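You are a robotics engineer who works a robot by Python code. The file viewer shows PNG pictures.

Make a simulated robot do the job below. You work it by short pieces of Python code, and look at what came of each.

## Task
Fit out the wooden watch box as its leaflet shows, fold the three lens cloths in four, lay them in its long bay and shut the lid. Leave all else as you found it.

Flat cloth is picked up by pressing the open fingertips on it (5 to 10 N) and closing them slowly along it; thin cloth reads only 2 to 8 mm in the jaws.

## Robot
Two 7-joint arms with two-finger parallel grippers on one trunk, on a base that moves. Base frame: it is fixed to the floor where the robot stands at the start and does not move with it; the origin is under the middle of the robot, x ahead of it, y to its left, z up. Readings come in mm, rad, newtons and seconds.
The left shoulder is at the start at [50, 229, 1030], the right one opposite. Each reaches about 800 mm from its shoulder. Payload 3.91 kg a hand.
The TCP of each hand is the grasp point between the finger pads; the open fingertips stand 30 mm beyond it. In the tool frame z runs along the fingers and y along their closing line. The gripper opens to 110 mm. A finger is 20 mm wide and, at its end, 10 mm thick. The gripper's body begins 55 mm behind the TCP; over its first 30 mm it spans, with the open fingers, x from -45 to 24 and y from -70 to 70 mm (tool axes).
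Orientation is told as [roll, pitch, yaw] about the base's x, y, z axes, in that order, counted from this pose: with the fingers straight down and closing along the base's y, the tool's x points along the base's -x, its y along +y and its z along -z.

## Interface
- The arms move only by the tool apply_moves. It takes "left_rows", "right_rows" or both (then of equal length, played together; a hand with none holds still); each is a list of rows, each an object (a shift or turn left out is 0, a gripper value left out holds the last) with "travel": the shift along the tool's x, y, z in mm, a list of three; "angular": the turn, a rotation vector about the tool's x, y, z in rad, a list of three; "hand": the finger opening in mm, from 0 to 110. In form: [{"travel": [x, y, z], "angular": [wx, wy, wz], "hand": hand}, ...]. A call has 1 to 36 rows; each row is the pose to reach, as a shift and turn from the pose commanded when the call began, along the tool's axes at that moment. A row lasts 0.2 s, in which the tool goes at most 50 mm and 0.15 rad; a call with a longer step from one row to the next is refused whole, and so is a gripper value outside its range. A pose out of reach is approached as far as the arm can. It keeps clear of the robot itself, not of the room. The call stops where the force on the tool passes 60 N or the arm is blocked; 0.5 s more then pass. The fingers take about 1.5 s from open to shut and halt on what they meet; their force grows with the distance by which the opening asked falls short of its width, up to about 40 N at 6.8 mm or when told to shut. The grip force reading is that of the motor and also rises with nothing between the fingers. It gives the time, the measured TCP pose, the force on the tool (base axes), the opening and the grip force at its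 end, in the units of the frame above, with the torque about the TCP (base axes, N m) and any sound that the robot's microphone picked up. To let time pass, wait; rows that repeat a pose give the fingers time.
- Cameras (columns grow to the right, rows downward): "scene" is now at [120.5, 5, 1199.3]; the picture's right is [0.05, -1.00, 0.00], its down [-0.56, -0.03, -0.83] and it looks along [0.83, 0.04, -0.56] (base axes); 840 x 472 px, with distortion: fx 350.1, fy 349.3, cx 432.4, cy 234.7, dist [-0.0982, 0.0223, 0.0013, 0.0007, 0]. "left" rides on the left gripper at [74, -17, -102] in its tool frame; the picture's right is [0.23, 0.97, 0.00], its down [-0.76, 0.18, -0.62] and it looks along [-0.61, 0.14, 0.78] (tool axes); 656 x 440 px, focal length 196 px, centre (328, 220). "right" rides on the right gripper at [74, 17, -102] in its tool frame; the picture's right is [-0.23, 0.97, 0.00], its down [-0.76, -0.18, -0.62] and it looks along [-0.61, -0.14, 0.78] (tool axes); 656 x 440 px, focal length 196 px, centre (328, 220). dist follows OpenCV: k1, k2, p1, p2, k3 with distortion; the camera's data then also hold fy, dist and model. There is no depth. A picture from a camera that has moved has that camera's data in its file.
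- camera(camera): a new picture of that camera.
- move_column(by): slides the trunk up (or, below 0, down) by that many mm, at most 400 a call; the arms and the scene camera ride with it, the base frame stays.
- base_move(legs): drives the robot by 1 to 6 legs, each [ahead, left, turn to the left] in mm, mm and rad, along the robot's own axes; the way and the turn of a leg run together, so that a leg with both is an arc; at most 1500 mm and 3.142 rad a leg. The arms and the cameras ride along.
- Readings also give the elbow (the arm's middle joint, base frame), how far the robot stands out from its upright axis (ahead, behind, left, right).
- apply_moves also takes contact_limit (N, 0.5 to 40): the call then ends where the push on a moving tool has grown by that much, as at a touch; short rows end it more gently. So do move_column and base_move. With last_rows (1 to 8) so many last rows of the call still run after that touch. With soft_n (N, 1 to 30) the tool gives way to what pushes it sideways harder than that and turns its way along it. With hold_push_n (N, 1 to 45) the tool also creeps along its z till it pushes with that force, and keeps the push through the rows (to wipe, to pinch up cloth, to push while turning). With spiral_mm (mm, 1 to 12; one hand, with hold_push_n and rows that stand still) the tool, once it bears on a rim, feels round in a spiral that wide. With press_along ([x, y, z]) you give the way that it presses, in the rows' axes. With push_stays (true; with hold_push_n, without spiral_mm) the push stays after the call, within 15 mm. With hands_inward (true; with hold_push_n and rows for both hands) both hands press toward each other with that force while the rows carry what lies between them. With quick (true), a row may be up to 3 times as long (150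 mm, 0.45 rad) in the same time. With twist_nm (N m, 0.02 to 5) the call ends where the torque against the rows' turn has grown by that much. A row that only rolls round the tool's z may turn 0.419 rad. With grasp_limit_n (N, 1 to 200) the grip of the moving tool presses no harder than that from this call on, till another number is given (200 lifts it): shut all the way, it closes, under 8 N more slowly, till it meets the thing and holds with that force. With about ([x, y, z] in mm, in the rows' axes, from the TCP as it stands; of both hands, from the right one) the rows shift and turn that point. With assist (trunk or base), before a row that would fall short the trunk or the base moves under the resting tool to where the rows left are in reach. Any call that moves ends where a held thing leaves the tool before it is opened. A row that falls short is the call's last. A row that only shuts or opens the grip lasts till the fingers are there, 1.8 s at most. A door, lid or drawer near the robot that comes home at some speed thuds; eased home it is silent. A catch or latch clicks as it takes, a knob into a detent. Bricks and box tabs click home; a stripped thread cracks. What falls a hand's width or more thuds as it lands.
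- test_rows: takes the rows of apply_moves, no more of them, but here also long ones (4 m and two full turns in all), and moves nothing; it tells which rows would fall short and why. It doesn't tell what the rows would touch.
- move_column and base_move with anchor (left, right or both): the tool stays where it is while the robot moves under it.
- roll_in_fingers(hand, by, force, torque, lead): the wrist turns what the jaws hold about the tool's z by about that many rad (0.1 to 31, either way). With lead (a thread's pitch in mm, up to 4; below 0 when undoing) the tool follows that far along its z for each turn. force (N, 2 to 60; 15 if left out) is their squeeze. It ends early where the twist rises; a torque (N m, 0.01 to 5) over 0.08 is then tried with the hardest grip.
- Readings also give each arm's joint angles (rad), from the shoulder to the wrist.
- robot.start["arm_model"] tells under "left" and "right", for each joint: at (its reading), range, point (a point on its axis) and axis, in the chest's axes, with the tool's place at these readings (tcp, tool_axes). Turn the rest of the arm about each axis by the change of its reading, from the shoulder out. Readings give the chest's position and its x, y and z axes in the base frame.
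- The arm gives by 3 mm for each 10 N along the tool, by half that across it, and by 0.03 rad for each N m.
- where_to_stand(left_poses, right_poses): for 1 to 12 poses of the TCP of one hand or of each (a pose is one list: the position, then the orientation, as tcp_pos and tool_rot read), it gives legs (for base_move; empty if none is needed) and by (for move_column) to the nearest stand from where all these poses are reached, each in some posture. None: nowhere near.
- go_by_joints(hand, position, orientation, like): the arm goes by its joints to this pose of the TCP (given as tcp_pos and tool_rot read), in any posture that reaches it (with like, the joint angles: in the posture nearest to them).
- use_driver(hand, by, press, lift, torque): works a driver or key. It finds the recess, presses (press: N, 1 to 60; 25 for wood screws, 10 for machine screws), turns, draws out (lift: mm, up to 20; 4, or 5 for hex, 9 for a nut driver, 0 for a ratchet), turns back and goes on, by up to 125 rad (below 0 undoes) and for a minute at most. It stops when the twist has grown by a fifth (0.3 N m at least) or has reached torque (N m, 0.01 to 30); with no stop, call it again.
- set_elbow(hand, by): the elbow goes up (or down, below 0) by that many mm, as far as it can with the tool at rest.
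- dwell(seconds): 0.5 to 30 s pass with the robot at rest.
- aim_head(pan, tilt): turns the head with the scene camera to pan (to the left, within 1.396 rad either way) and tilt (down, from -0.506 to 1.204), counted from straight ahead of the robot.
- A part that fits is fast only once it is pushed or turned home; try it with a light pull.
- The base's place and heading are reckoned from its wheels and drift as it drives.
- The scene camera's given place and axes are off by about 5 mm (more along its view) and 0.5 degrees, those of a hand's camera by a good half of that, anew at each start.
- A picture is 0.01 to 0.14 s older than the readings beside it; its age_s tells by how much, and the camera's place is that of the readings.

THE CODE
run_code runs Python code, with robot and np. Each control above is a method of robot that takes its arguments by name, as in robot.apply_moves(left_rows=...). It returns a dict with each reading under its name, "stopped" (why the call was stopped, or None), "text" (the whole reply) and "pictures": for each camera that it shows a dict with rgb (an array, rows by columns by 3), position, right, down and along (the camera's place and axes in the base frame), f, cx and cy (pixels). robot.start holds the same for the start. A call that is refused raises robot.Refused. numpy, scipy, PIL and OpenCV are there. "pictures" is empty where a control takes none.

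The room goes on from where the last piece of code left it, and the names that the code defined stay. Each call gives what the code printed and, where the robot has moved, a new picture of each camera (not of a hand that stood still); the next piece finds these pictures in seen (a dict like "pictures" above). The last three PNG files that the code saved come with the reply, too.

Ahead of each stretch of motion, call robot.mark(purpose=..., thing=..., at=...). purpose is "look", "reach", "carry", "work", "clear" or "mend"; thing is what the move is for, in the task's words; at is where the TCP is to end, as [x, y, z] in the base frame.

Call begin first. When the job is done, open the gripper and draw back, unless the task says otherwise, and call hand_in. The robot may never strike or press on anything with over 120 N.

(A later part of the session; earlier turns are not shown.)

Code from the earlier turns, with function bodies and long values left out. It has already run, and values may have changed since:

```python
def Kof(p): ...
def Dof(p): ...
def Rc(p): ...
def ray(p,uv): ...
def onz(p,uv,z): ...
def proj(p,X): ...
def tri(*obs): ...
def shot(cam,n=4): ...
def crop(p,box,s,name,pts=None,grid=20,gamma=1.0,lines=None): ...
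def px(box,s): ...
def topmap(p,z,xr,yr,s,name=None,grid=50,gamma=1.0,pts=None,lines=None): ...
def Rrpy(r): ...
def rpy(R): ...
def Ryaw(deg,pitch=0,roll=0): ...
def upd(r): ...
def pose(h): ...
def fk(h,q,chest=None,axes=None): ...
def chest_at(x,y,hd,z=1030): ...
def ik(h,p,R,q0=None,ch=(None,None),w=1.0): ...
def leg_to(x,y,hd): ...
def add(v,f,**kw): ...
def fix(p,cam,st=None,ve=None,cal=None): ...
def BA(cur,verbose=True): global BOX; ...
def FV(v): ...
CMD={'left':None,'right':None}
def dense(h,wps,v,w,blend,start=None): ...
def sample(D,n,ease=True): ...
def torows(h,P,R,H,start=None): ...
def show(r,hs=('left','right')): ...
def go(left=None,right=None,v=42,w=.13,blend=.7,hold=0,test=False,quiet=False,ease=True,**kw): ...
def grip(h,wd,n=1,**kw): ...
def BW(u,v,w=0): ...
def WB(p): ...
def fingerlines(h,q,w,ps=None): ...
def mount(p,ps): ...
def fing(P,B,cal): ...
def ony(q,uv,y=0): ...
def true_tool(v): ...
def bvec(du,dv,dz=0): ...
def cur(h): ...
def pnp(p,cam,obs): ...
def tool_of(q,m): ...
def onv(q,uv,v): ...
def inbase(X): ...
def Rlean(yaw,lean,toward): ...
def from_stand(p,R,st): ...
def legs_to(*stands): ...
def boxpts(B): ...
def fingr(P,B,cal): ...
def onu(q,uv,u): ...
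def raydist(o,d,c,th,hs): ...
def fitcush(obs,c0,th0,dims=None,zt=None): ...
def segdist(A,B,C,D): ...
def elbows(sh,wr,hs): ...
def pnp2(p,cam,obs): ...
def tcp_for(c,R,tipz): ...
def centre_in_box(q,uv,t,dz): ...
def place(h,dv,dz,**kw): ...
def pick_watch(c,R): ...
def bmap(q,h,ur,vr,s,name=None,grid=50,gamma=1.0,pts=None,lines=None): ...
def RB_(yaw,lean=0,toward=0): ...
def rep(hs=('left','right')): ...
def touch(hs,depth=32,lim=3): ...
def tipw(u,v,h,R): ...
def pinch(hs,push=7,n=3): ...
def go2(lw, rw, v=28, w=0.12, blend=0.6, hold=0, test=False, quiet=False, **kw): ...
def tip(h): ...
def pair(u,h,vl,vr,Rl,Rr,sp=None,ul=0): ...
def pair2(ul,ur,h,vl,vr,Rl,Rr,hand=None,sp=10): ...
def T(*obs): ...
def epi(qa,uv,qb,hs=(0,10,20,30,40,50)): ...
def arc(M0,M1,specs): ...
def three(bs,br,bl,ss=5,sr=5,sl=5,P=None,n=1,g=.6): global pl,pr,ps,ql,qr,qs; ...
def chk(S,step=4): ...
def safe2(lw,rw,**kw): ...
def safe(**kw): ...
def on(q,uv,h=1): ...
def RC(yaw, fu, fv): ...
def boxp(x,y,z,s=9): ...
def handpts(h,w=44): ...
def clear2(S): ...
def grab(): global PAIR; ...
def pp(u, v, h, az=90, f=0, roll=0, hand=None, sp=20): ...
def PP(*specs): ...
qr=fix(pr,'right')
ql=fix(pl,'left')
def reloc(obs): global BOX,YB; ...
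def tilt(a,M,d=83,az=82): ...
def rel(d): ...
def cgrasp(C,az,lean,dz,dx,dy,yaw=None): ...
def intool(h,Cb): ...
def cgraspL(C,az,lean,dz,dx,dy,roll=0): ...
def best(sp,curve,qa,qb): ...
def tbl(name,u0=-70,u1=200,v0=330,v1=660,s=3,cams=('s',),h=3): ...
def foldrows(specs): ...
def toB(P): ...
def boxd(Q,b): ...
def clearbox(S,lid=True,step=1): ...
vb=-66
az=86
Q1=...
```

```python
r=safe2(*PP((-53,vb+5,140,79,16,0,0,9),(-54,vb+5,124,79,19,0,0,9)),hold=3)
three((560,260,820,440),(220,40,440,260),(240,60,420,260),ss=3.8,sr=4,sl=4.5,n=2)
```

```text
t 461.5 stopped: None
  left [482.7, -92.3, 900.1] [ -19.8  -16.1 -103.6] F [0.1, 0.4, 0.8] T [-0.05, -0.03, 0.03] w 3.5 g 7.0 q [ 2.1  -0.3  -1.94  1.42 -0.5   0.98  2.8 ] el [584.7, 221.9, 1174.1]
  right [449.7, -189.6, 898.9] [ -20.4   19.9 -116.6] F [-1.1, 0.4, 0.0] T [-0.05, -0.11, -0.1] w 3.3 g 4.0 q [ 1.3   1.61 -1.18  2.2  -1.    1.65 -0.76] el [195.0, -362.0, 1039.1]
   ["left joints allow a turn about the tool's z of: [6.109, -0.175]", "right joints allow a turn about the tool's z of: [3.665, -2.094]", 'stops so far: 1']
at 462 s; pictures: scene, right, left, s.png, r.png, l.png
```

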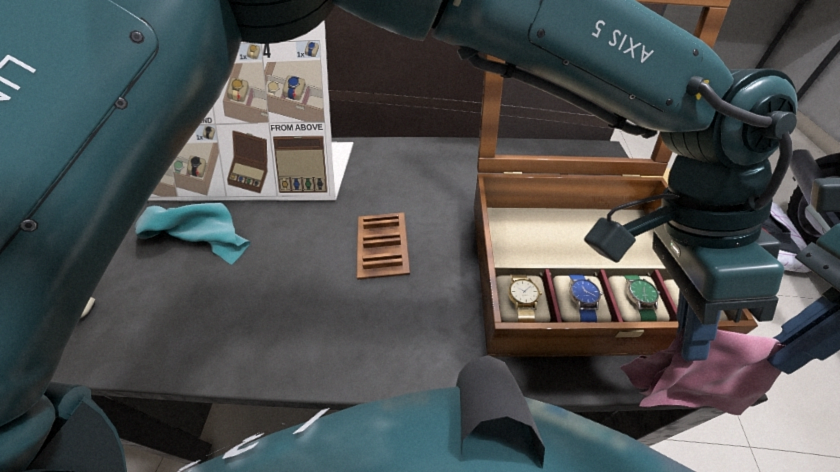

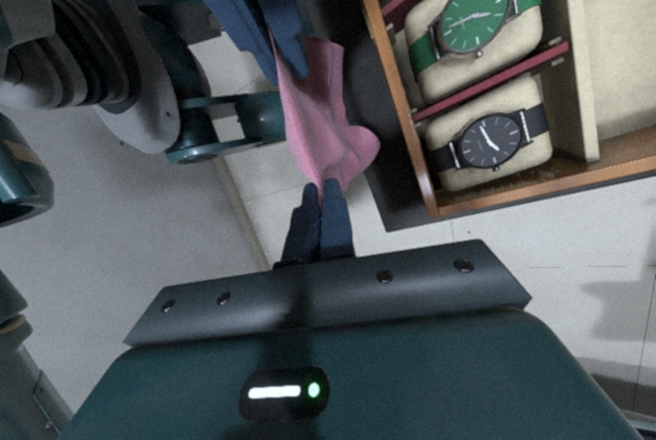

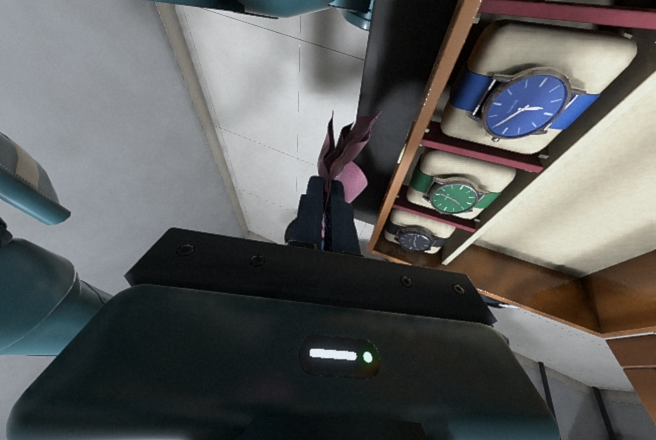

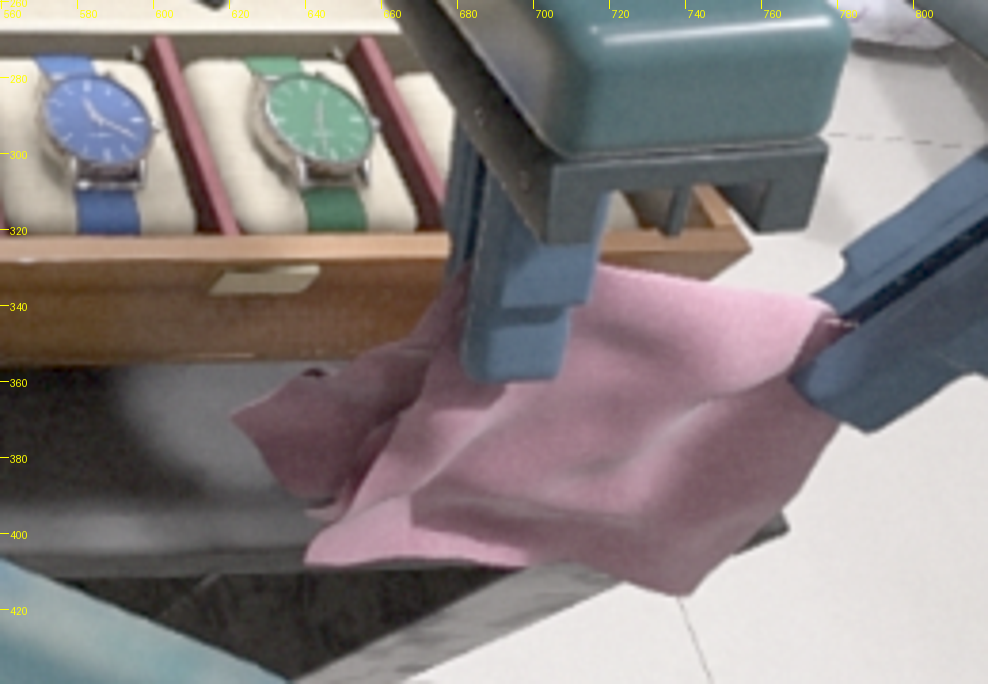

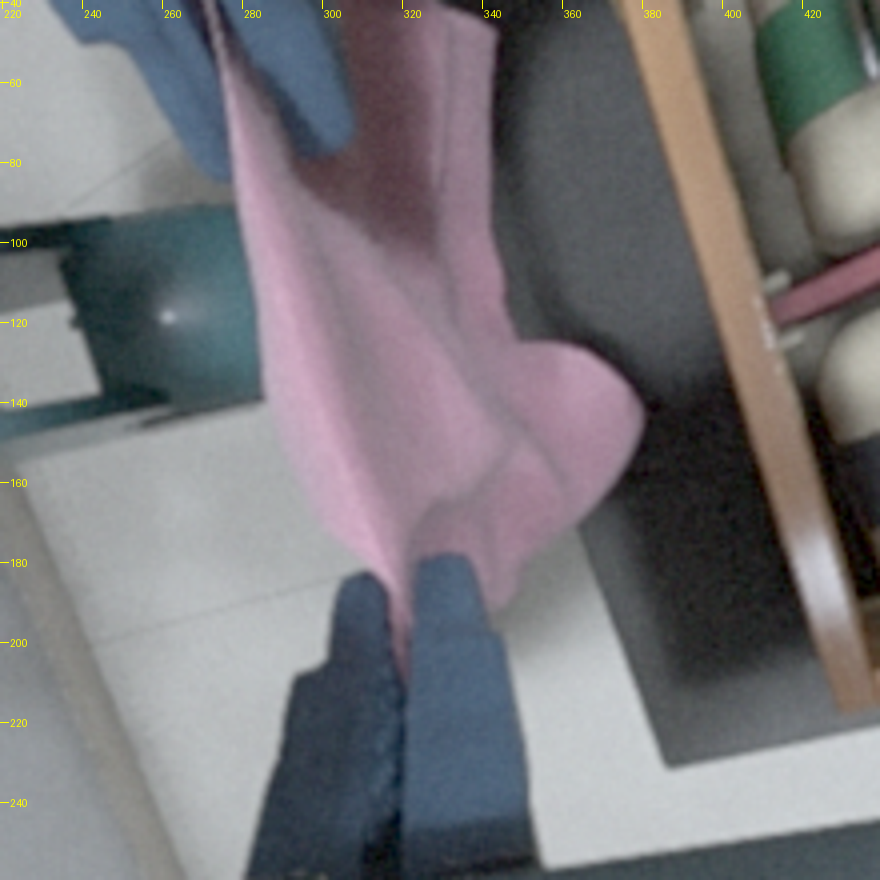

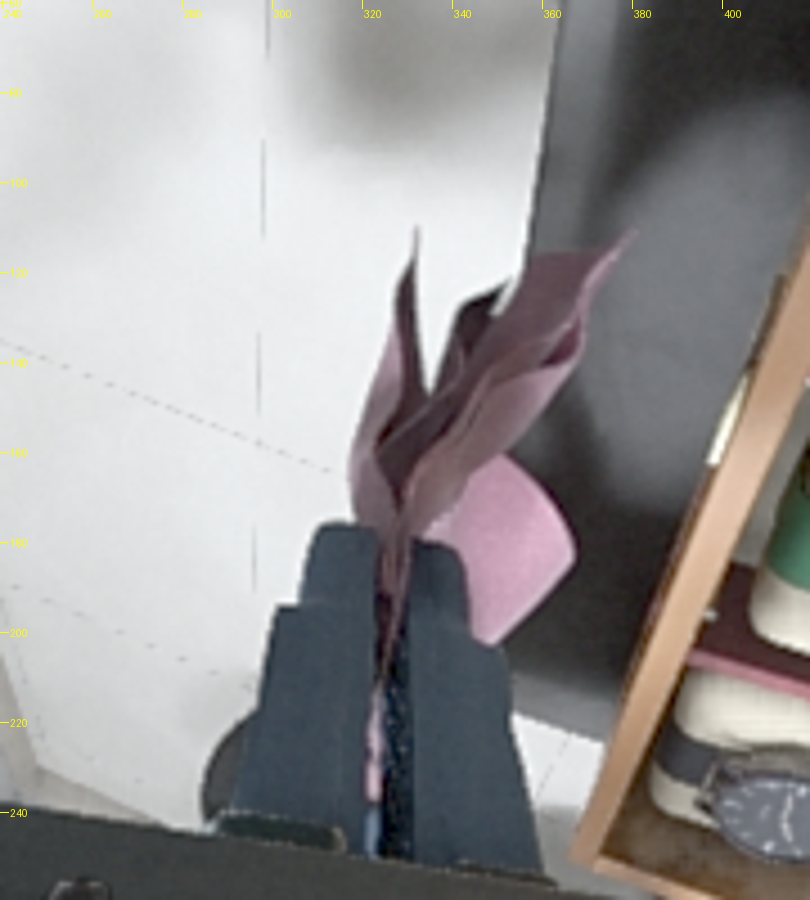

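```python
def widen(d):
    for k,s in(('left',1),('right',-1)):
        p,R=PAIR[k];PAIR[k]=(p+np.array([0,s*d/2,0]),R)
widen(2)
Q2=[(-15,vb,118,84,16,0,0,13),(25,vb,114,87,13,0,0,15),(72,vb,106,89,10,0,0,15),(120,vb,91,90,7,0,0,13),(152,vb,70,90,5,0,0,11)]
Q3=[(178,vb,50,90,1,0,0,10),(194,vb,32,90,-3,0,0,8),(198,vb,23,90,-4,0,0,6)]
S=go2(*PP(*(Q2+Q3)),test=True);clearbox(S)
robot.mark(purpose='carry',thing='pink lens cloth',at=list(BW(198,vb,53)))
r=safe2(*PP(*Q2))
three((540,170,760,340),(200,0,440,240),(220,60,420,260),ss=4.5,sr=4,sl=4.5,n=2)
```

```text
26 rows; every row is in reach
left {'lw': (51, 25), 'rw': (114, 25), 'fw': (35, 4), 'bw': (26, 25), 'long': (29, 14), 'watch': (22, 13), 'floor': (11, 25), 'lid': (17, 25)}
right {'lw': (225, 25), 'rw': (9, 25), 'fw': (34, 4), 'bw': (23, 25), 'long': (28, 14), 'watch': (21, 13), 'floor': (11, 25), 'lid': (17, 25)}
t 466.1 stopped: None
  left [671.0, -120.4, 847.8] [ -5.3 -16.9 -97. ] F [-0.7, 0.3, 0.7] T [-0.04, -0.11, 0.03] w 3.5 g 6.8 q [ 1.86 -0.34 -2.12  0.92 -0.7   1.03  2.66] el [606.1, 208.2, 1106.9]
  right [655.9, -224.3, 846.8] [  -5.4   21.3 -100.2] F [-1.1, 0.0, 0.0] T [0.01, -0.14, -0.09] w 3.3 g 4.5 q [ 1.34  1.04 -1.28  1.53 -1.31  1.59 -1.15] el [366.1, -346.9, 1000.1]
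   ["left joints allow a turn about the tool's z of: [5.76, -0.349]", "right joints allow a turn about the tool's z of: [4.189, -1.745]", 'stops so far: 1']
at 466 s; pictures: scene, right, left, s.png, r.png, l.png
```

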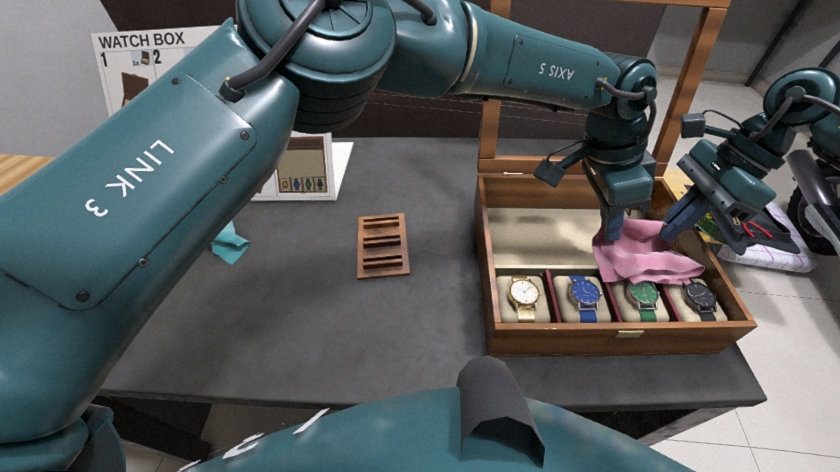

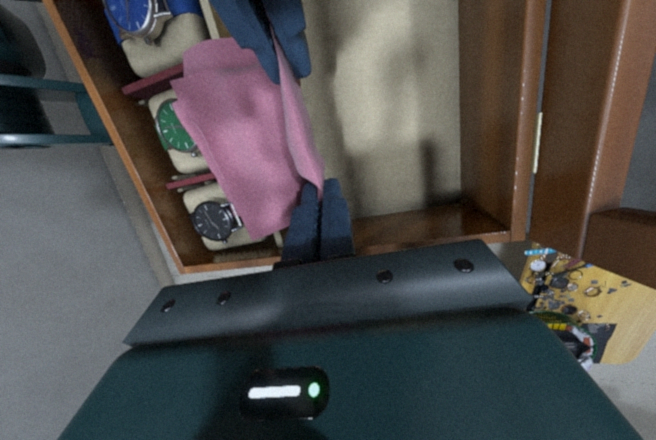

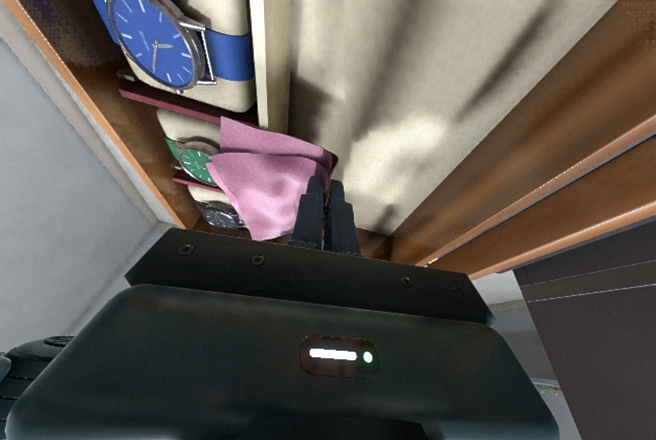

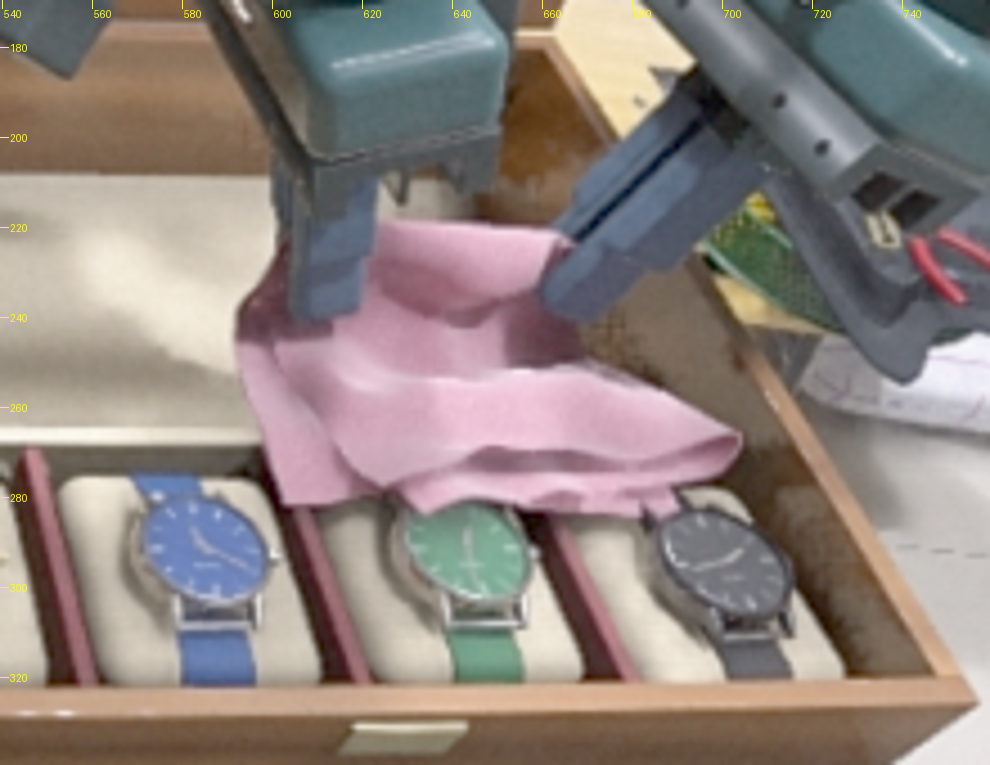

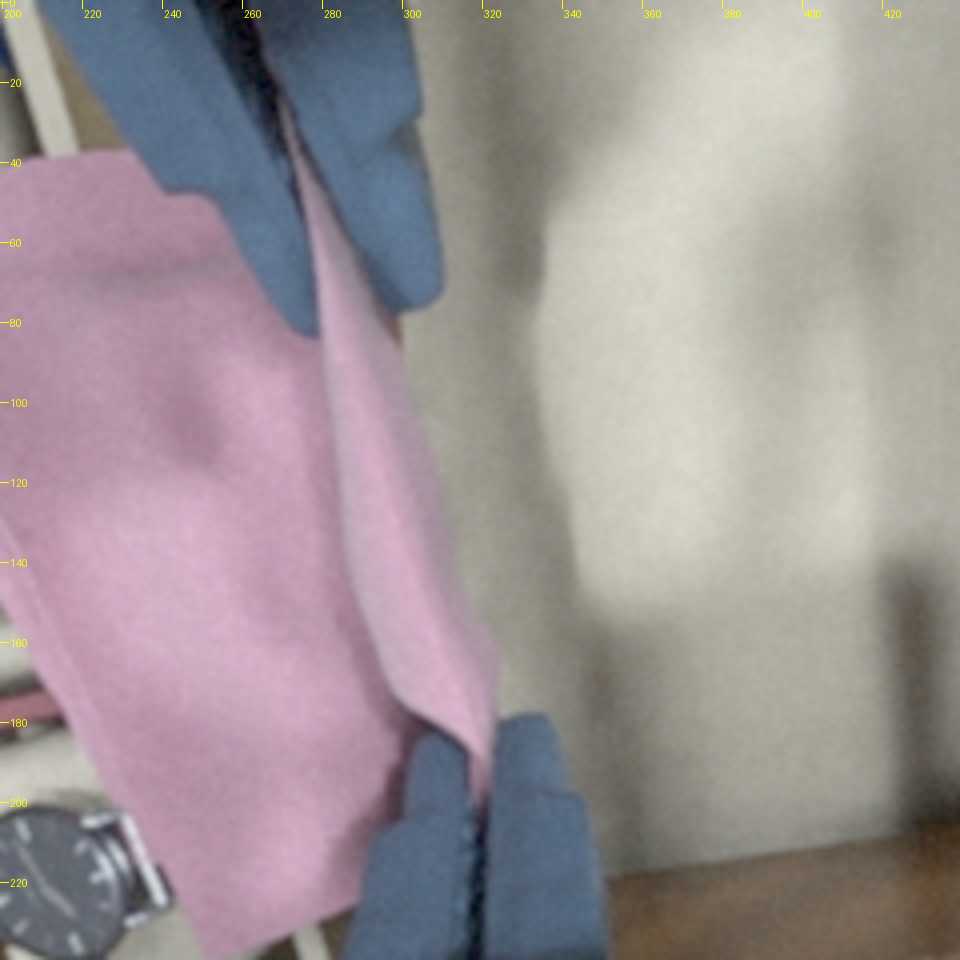

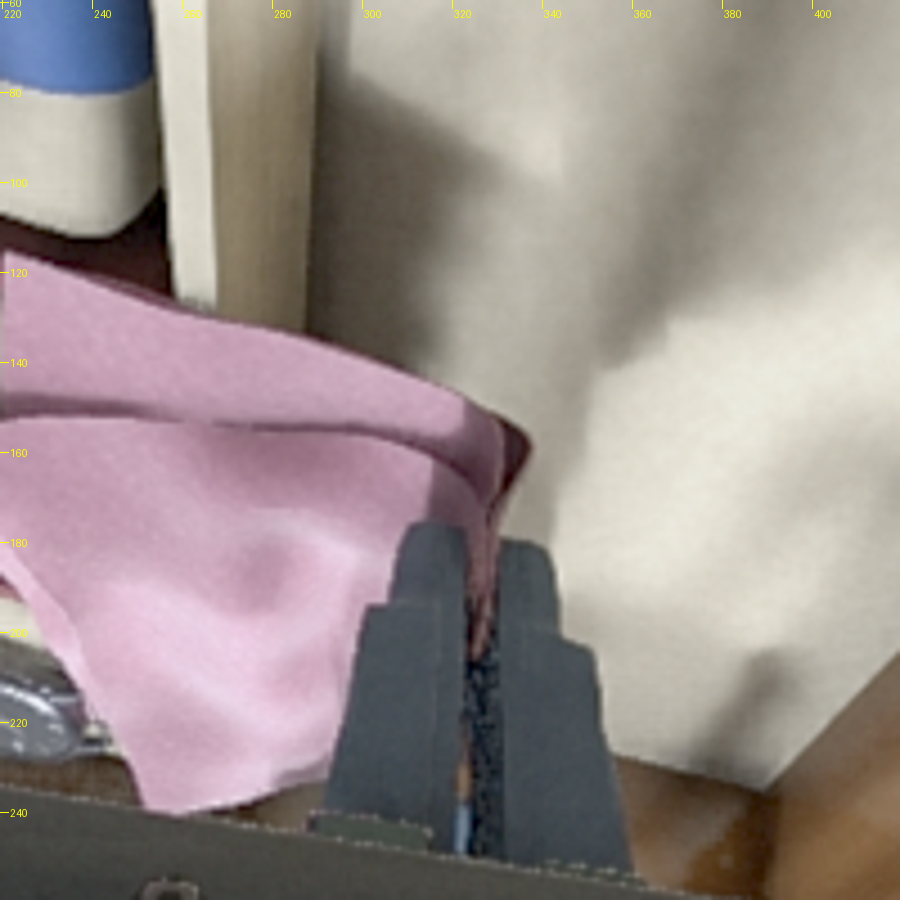

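```python
Q3=[(180,vb,54,90,1,0,0,9),(197,vb,36,90,-3,0,0,7),(201,vb,23,90,-5,0,0,5)]
S=go2(*PP(*Q3),test=True);clearbox(S)
r=safe2(*PP(*Q3),hold=1)
three((540,150,760,320),(160,0,440,260),(200,60,420,280),ss=4.5,sr=3.5,sl=4.2,n=2)
```

```text
11 rows; every row is in reach
left {'lw': (51, 10), 'rw': (114, 10), 'fw': (110, 0), 'bw': (27, 10), 'long': (40, 10), 'watch': (35, 10), 'floor': (11, 10), 'lid': (16, 10)}
right {'lw': (225, 10), 'rw': (9, 10), 'fw': (105, 0), 'bw': (24, 10), 'long': (38, 10), 'watch': (34, 10), 'floor': (10, 10), 'lid': (16, 10)}
t 468.7 stopped: None
  left [714.2, -126.7, 800.4] [  5.  -17.  -99.8] F [-0.1, 0.6, 0.2] T [-0.08, -0.01, 0.01] w 3.5 g 6.5 q [ 1.73 -0.37 -2.14  0.82 -0.94  0.94  2.66] el [608.0, 200.1, 1068.0]
  right [699.8, -230.1, 800.8] [  5.3  21.4 -96.3] F [-0.9, 0.2, 2.8] T [0.01, -0.12, -0.06] w 3.5 g 6.0 q [ 1.25  0.98 -1.28  1.44 -1.42  1.37 -1.27] el [377.9, -339.0, 980.0]
   ["left joints allow a turn about the tool's z of: [5.76, -0.349]", "right joints allow a turn about the tool's z of: [4.189, -1.745]", 'stops so far: 1']
at 469 s; pictures: scene, right, left, s.png, r.png, l.png
```

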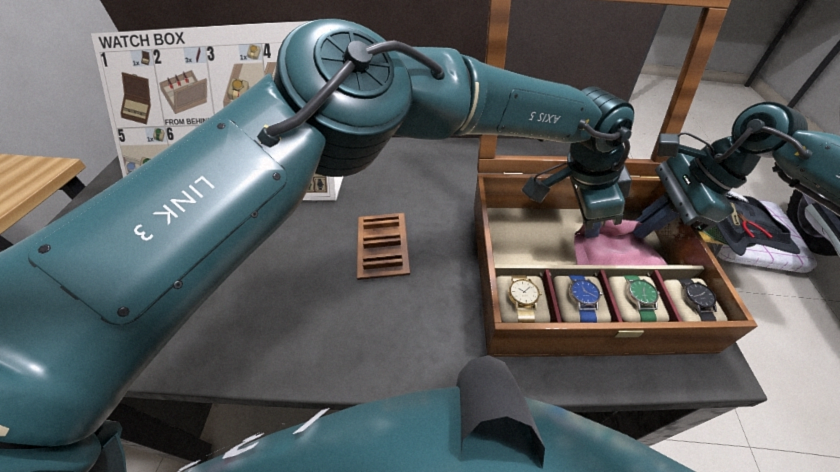

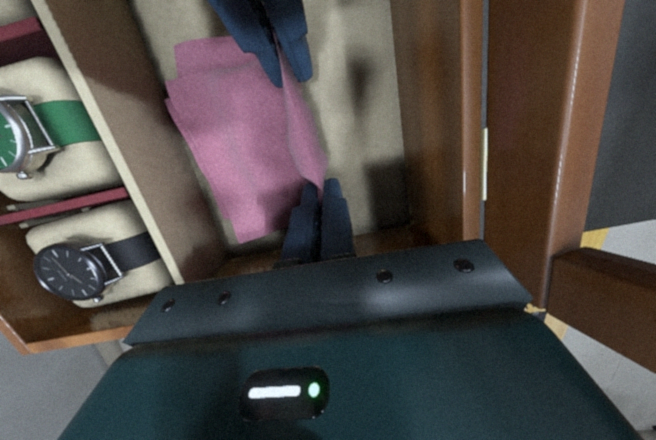

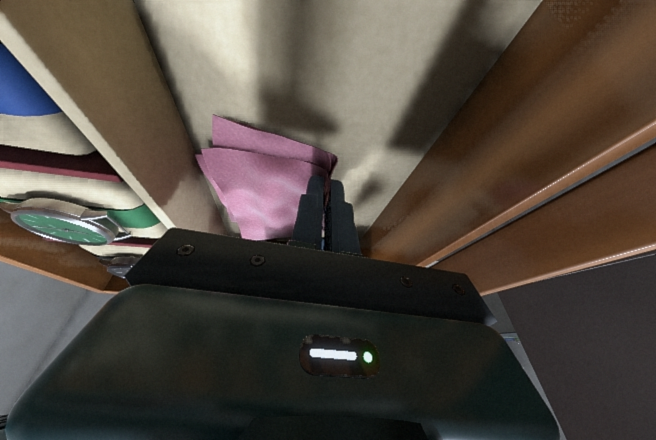

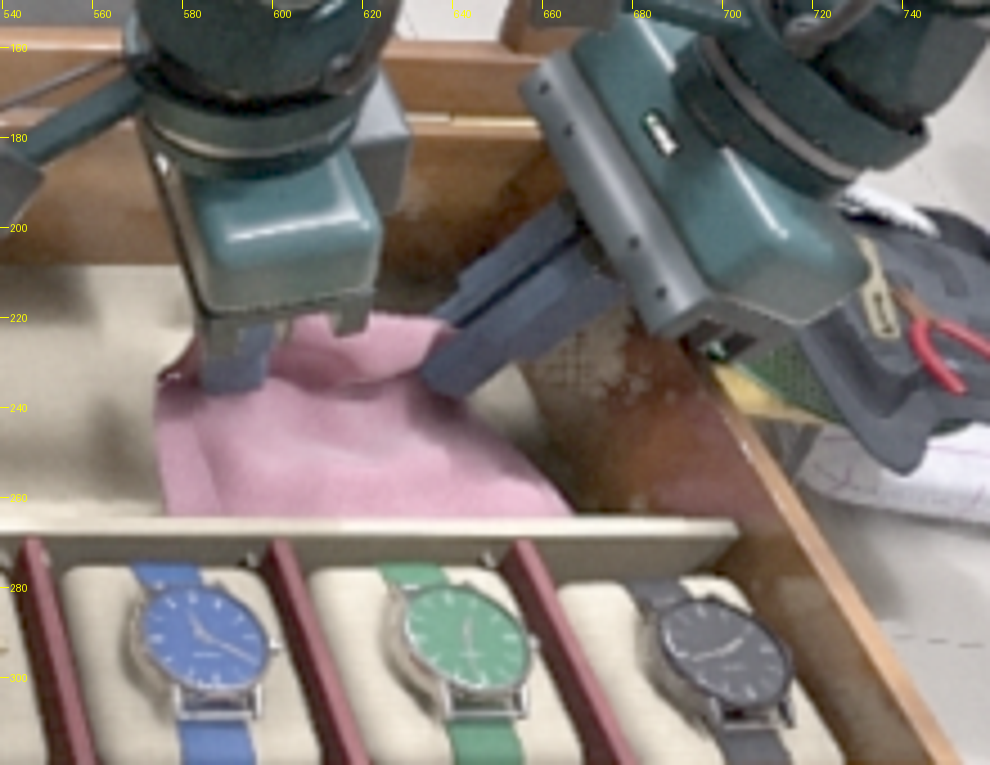

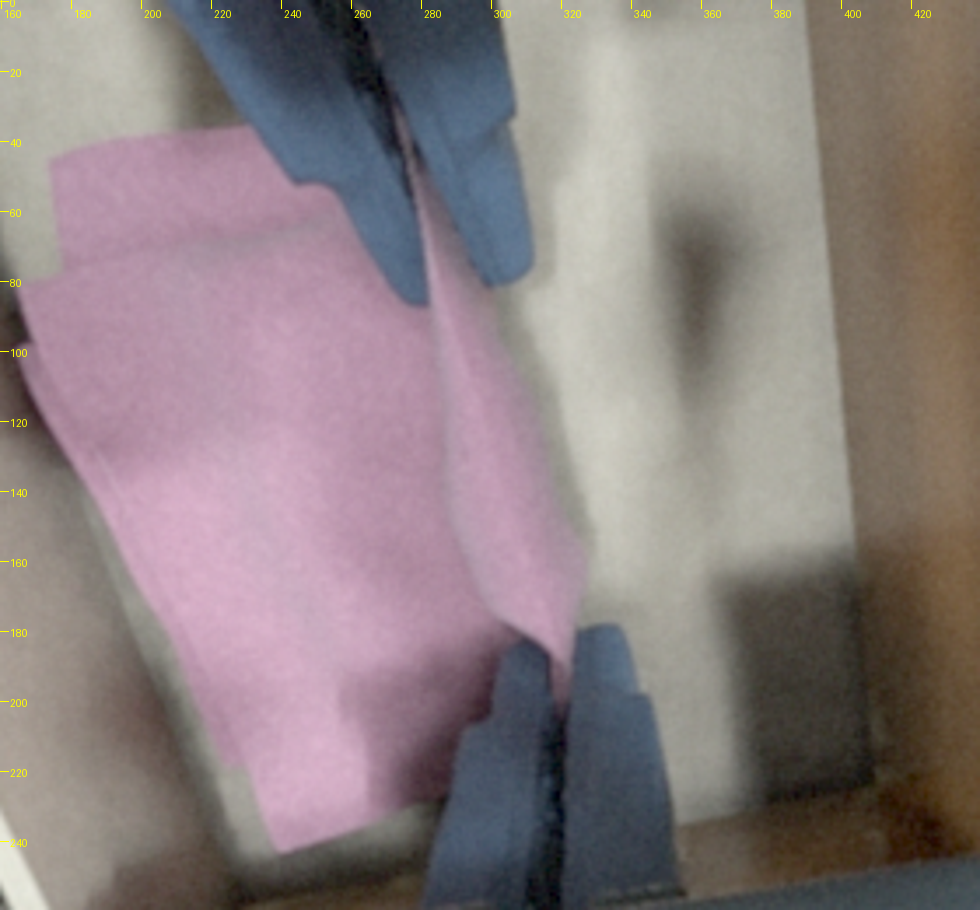

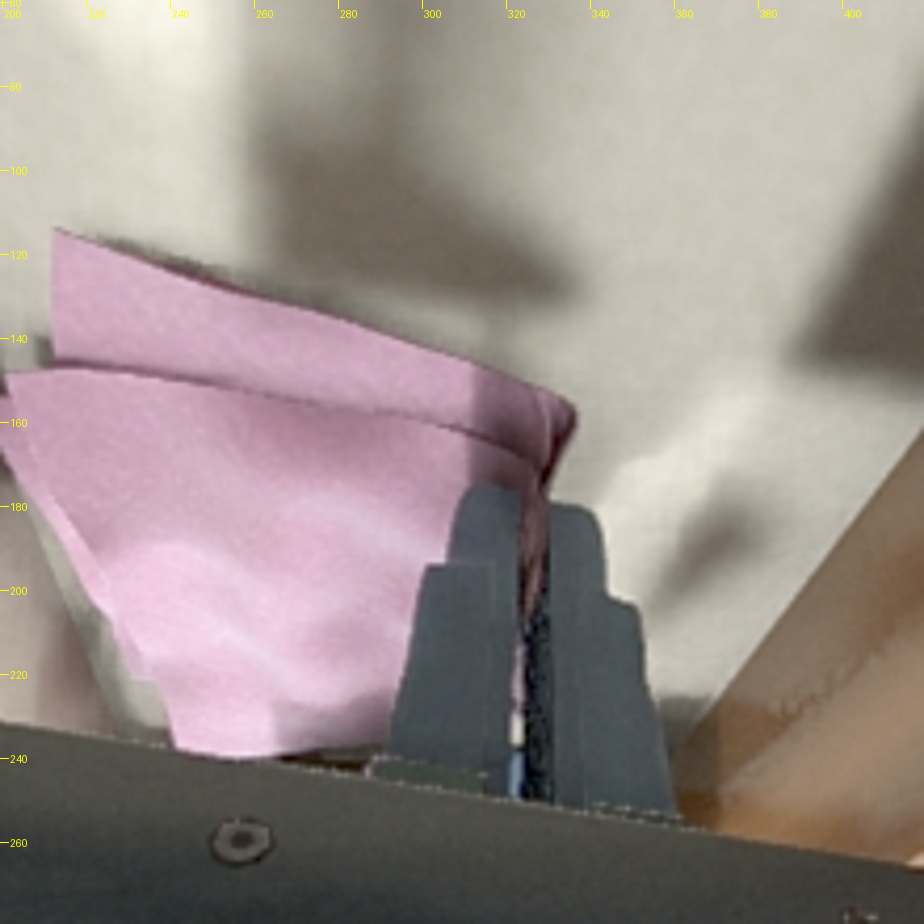

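```python
three(None,None,None,n=4)
for uv in [(212,114),(201,148),(196,155),(335,156),(325,165)]: print('l',uv,on(ql,uv,12))
for uv in [(174,44),(165,80),(165,98),(240,243),(224,217),(285,227)]: print('r',uv,on(qr,uv,13))
tbl('t.png',90,270,-160,30,3.2,('l','r'),h=13)
```

```text
l (212, 114) [128.6  12.2  12. ]
l (201, 148) [115.5 -13.9  12. ]
l (196, 155) [110.4 -20.7  12. ]
l (335, 156) [205.6  -1.9  12. ]
l (325, 165) [200.3 -11.3  12. ]
r (174, 44) [125.8   5.4  13. ]
r (165, 80) [111.  -12.2  13. ]
r (165, 98) [106.2 -22.3  13. ]
r (240, 243) [ 120.4 -137.6   13. ]
r (224, 217) [ 115.4 -112.7   13. ]
r (285, 227) [ 162.1 -131.9   13. ]
at 469 s; pictures: t.png
```

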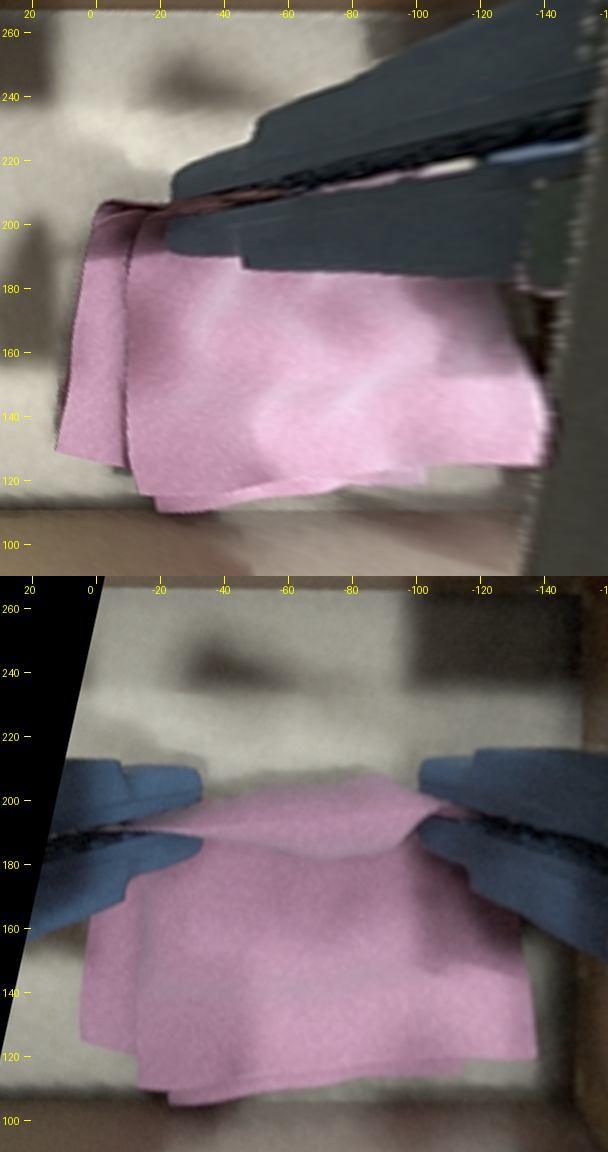

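```python
Q4=[(203,vb,27,90,-6,0,26,4)]
Q5=[(216,vb,38,90,-11,0,26,7),(222,vb,58,90,-14,0,26,9),(205,vb,105,89,-12,0,26,18)]
S=go2(*PP(*(Q4+Q5)),test=True);clearbox(S)
robot.mark(purpose='clear',thing='pink lens cloth',at=list(BW(205,vb,135)))
r=safe2(*PP(*Q4),hold=2,quiet=True)
r=safe2(*PP(*Q5))
three((540,150,760,320),None,None,ss=4.5,n=3)
tbl('t.png',90,275,-160,40,3,('l','r'),h=14)
```

```text
11 rows; every row is in reach
left {'lw': (51, 0), 'rw': (114, 0), 'fw': (118, 0), 'bw': (22, 6), 'long': (40, 0), 'watch': (36, 0), 'floor': (12, 0), 'lid': (15, 3)}
right {'lw': (226, 0), 'rw': (10, 0), 'fw': (118, 0), 'bw': (22, 6), 'long': (39, 0), 'watch': (35, 0), 'floor': (11, 0), 'lid': (15, 4)}
t 471.9 stopped: None
  left [715.5, -126.8, 881.6] [  12.5  -16.5 -103. ] F [-0.2, 0.6, 0.2] T [-0.09, -0.04, 0.0] w 25.5 g 0.1 q [ 1.91 -0.31 -2.04  0.96 -1.05  0.97  2.76] el [606.0, 216.9, 1122.0]
  right [699.0, -230.2, 881.5] [ 12.8  20.6 -94.8] F [-0.4, 0.1, 0.0] T [0.0, -0.08, -0.04] w 25.5 g 0.0 q [ 1.35  1.06 -1.2   1.58 -1.43  1.41 -1.18] el [361.0, -349.0, 1003.9]
   ["left joints allow a turn about the tool's z of: [5.76, -0.349]", "right joints allow a turn about the tool's z of: [4.189, -1.745]", 'stops so far: 1']
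at 472 s; pictures: scene, right, left, s.png, t.png
```

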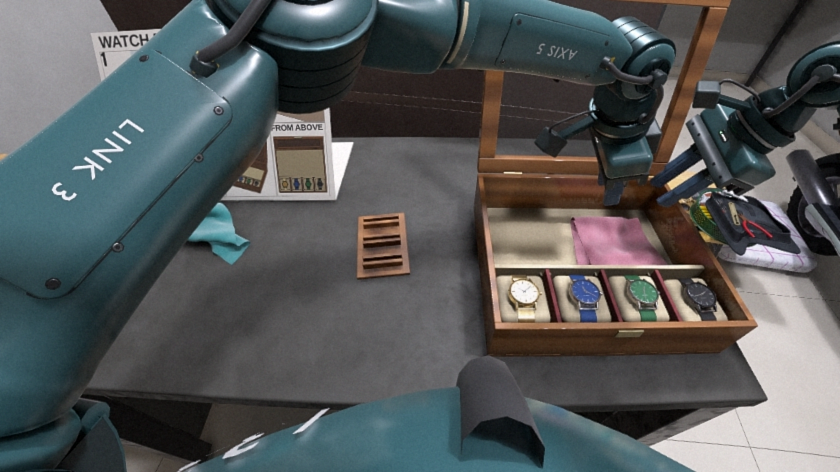

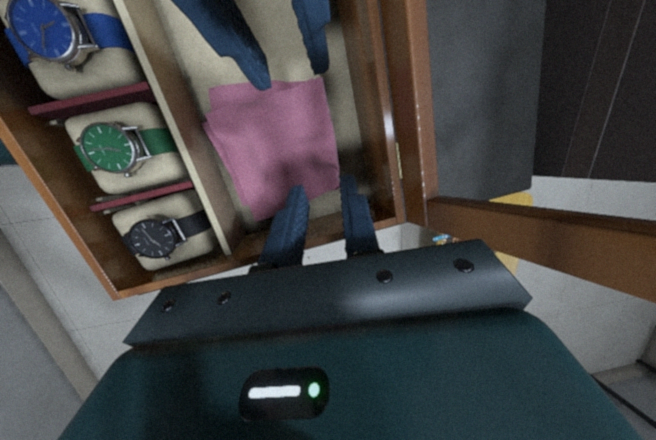

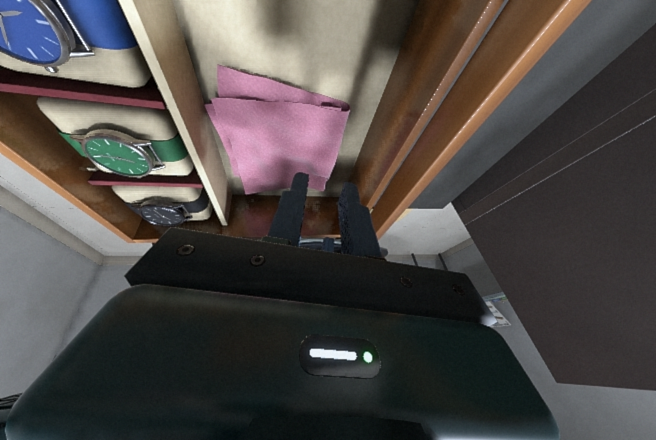

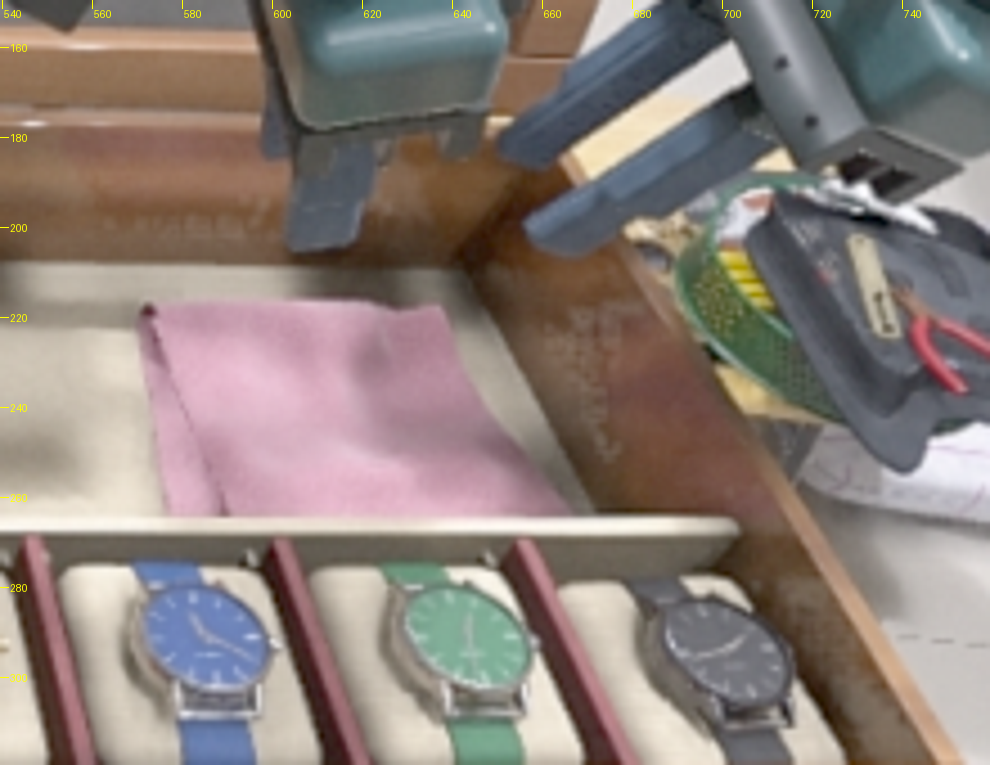

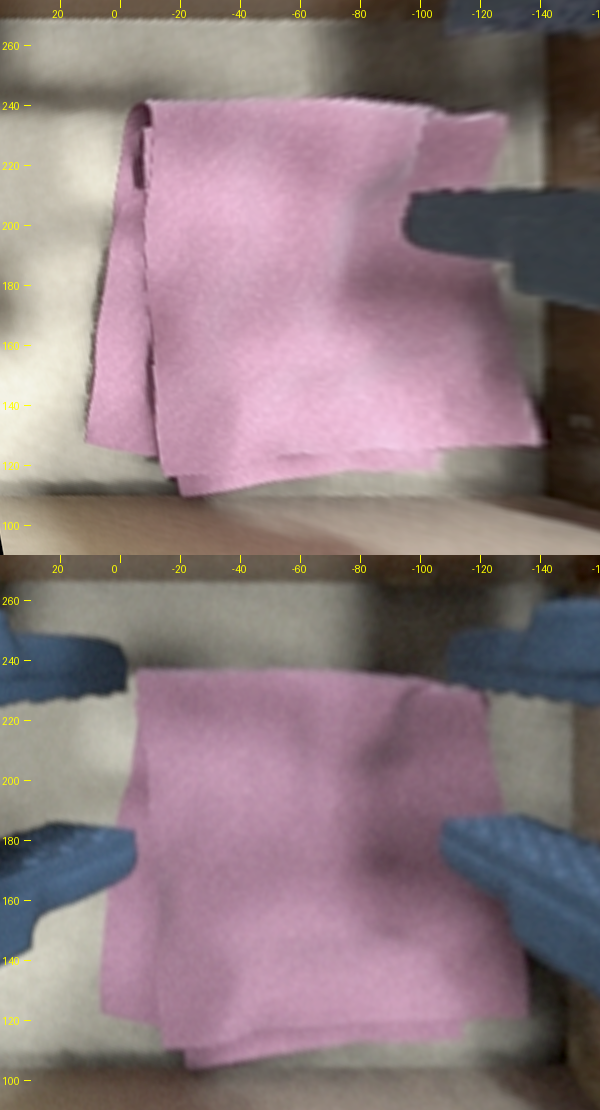

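```python
robot.mark(purpose='reach',thing='teal lens cloth',at=list(BW(150,555,33)))
r=safe2(*PP((150,vb+20,160,86,-6,0,26,24)),quiet=True)
r=upd(robot.base_move(legs=[[-2,135,0]]));CMD['left']=CMD['right']=None;show(r);rep()
Rw=RB_(275,45,95);Rt=RB_(247,18,247)
lw=[(tipw(110,400,200,RB_(268,22,90)),RB_(268,22,90),30,42),(tipw(70,700,185,Rw),Rw,34,42)]
rw=[(tipw(120,280,175,RB_(262,20,262)),RB_(262,20,262),30,42),(tipw(135,530,75,Rt),Rt,34,42)]
S=go2(lw,rw,test=True);chk(S,4);print(clear2(S));clearbox(S)
```

```text
t 475.2 stopped: None
  left [698.0, 31.0, 937.1] [   6.1  -16.9 -104. ] F [-0.3, 0.3, 0.3] T [-0.06, -0.05, 0.03] w 25.5 g 0.0 q [ 2.04 -0.19 -1.93  1.17 -0.96  1.07  2.79] el [639.0, 382.1, 1163.1]
  right [676.3, -71.0, 936.7] [   6.5   20.9 -100.1] F [-0.4, -0.2, -0.1] T [0.03, -0.06, -0.03] w 25.5 g 0.0 q [ 1.44  1.12 -1.15  1.76 -1.33  1.58 -0.94] el [372.0, -225.0, 1023.0]
   ['stops so far: 1']
left box [160.2 138.7 188.2] yaw 264.2 w 25.5 F [-0.3, 0.3, 0.3] el [ 52. 478. 414.]
right box [153.2  34.7 187.8] yaw 268.1 w 25.5 F [-0.4, -0.2, -0.1] el [-126. -161.  274.]
16 rows; every row is in reach
left 0 [158. 151. 163.] [ 2.06 -0.11 -1.93  1.28 -0.96  1.04  2.81] 0.0 [ 55. 501. 424.]
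left 4 [128. 306. 186.] [ 2.2   0.41 -1.96  1.84 -0.97  0.99  2.82] 0.0 [ 36. 665. 451.]
left 8 [102. 461. 197.] [ 2.28  1.02 -2.01  2.13 -0.96  1.12  2.62] 0.0 [-50. 821. 394.]
left 12 [ 81. 615. 189.] [ 2.28  1.64 -1.99  2.09 -0.93  1.43  2.22] 0.0 [-182.  888.  277.]
left -1 [ 70. 700. 185.] [ 2.29  1.82 -1.96  1.89 -0.88  1.64  2.  ] 0.0 [-225.  886.  240.]
right 0 [154.  64. 161.] [ 1.45  1.1  -1.16  1.79 -1.33  1.57 -0.87] 0.0 [-119. -158.  274.]
right 4 [133. 199. 170.] [ 1.52  0.82 -1.21  1.93 -1.37  1.55 -0.41] 0.0 [ -47. -110.  281.]
right 8 [123. 331. 155.] [ 1.56  0.45 -1.3   1.87 -1.49  1.48 -0.03] 0.0 [ 24. -19. 286.]
right 12 [131. 459. 103.] [ 1.52  0.05 -1.44  1.61 -1.68  1.39  0.22] 0.0 [ 57. 100. 273.]
right -1 [135. 530.  75.] [ 1.5  -0.19 -1.5   1.36 -1.75  1.34  0.29] 0.0 [ 53. 173. 264.]
sep [88, 93, 98, 103, 109, 115, 121, 129, 138, 149, 160, 172, 184, 197, 207, 213]
[31, 36, 40, 44, 49, 53, 57, 63, 72, 84, 97, 108, 110, 115, 120, 124]
left {'lw': (82, 0), 'rw': (304, 0), 'fw': (150, 0), 'bw': (120, 0), 'long': (105, 0), 'watch': (96, 0), 'floor': (150, 0), 'lid': (91, 0)}
right {'lw': (87, 3), 'rw': (204, 0), 'fw': (135, 3), 'bw': (122, 0), 'long': (100, 0), 'watch': (91, 0), 'floor': (147, 0), 'lid': (95, 0)}
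at 475 s; pictures: scene, right, left
```

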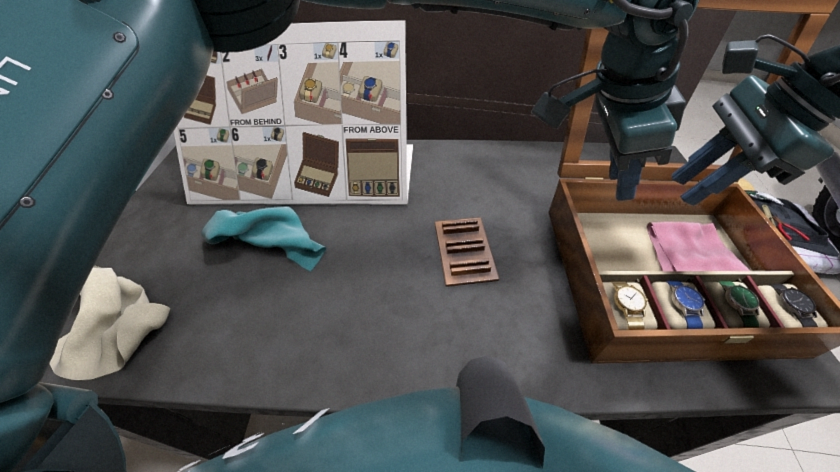

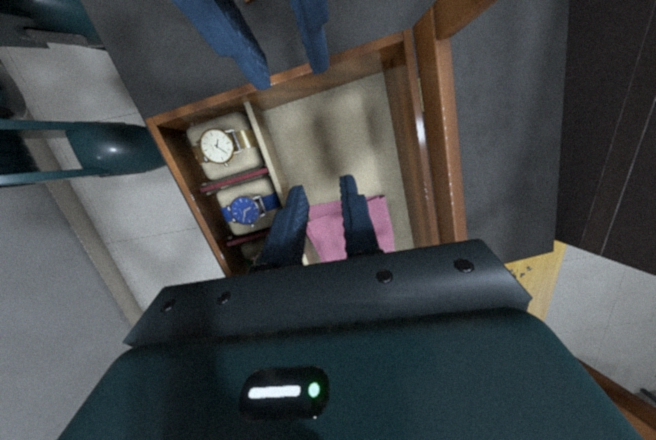

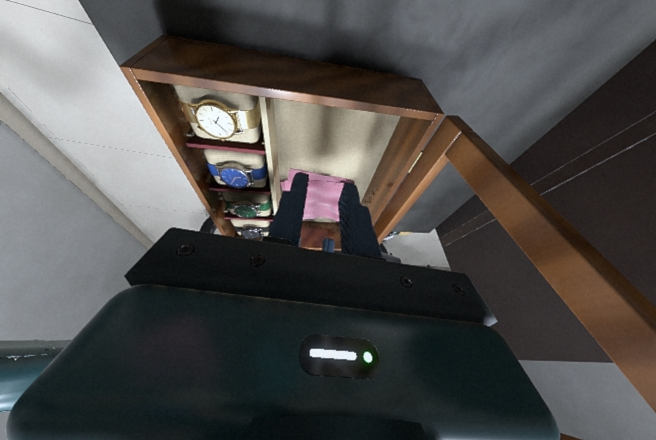

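```python
Rw=RB_(277,50,97)
lw=[(tipw(110,400,200,RB_(268,22,90)),RB_(268,22,90),30,42),(tipw(70,680,180,Rw),Rw,34,42)]
rw=[(tipw(120,280,175,RB_(262,20,262)),RB_(262,20,262),30,42),(tipw(137,535,60,Rt),Rt,34,42)]
r=safe2(lw,rw)
three(None,(200,0,460,230),None,sr=4,n=4)
tbl('t.png',110,240,500,640,4,('r','s'),h=2)
```

```text
t 478.8 stopped: None
  left [686.0, 603.4, 947.6] [  0.4 -50.  -91.7] F [-1.0, 0.8, 0.6] T [-0.03, -0.08, 0.15] w 33.4 g 0.1 q [ 2.29  1.87 -2.    1.95 -0.84  1.54  2.01] el [413.0, 825.0, 979.1]
  right [726.8, 419.5, 837.8] [  -0.2   17.8 -121.1] F [-0.8, 0.2, 0.2] T [-0.03, -0.09, -0.05] w 33.7 g 0.1 q [ 1.47 -0.2  -1.51  1.33 -1.77  1.33  0.27] el [595.9, 86.1, 1004.0]
   ["left joints allow a turn about the tool's z of: [5.061, -1.047]", "right joints allow a turn about the tool's z of: [2.793, -3.142]", 'stops so far: 1']
at 479 s; pictures: scene, right, left, r.png, t.png
```

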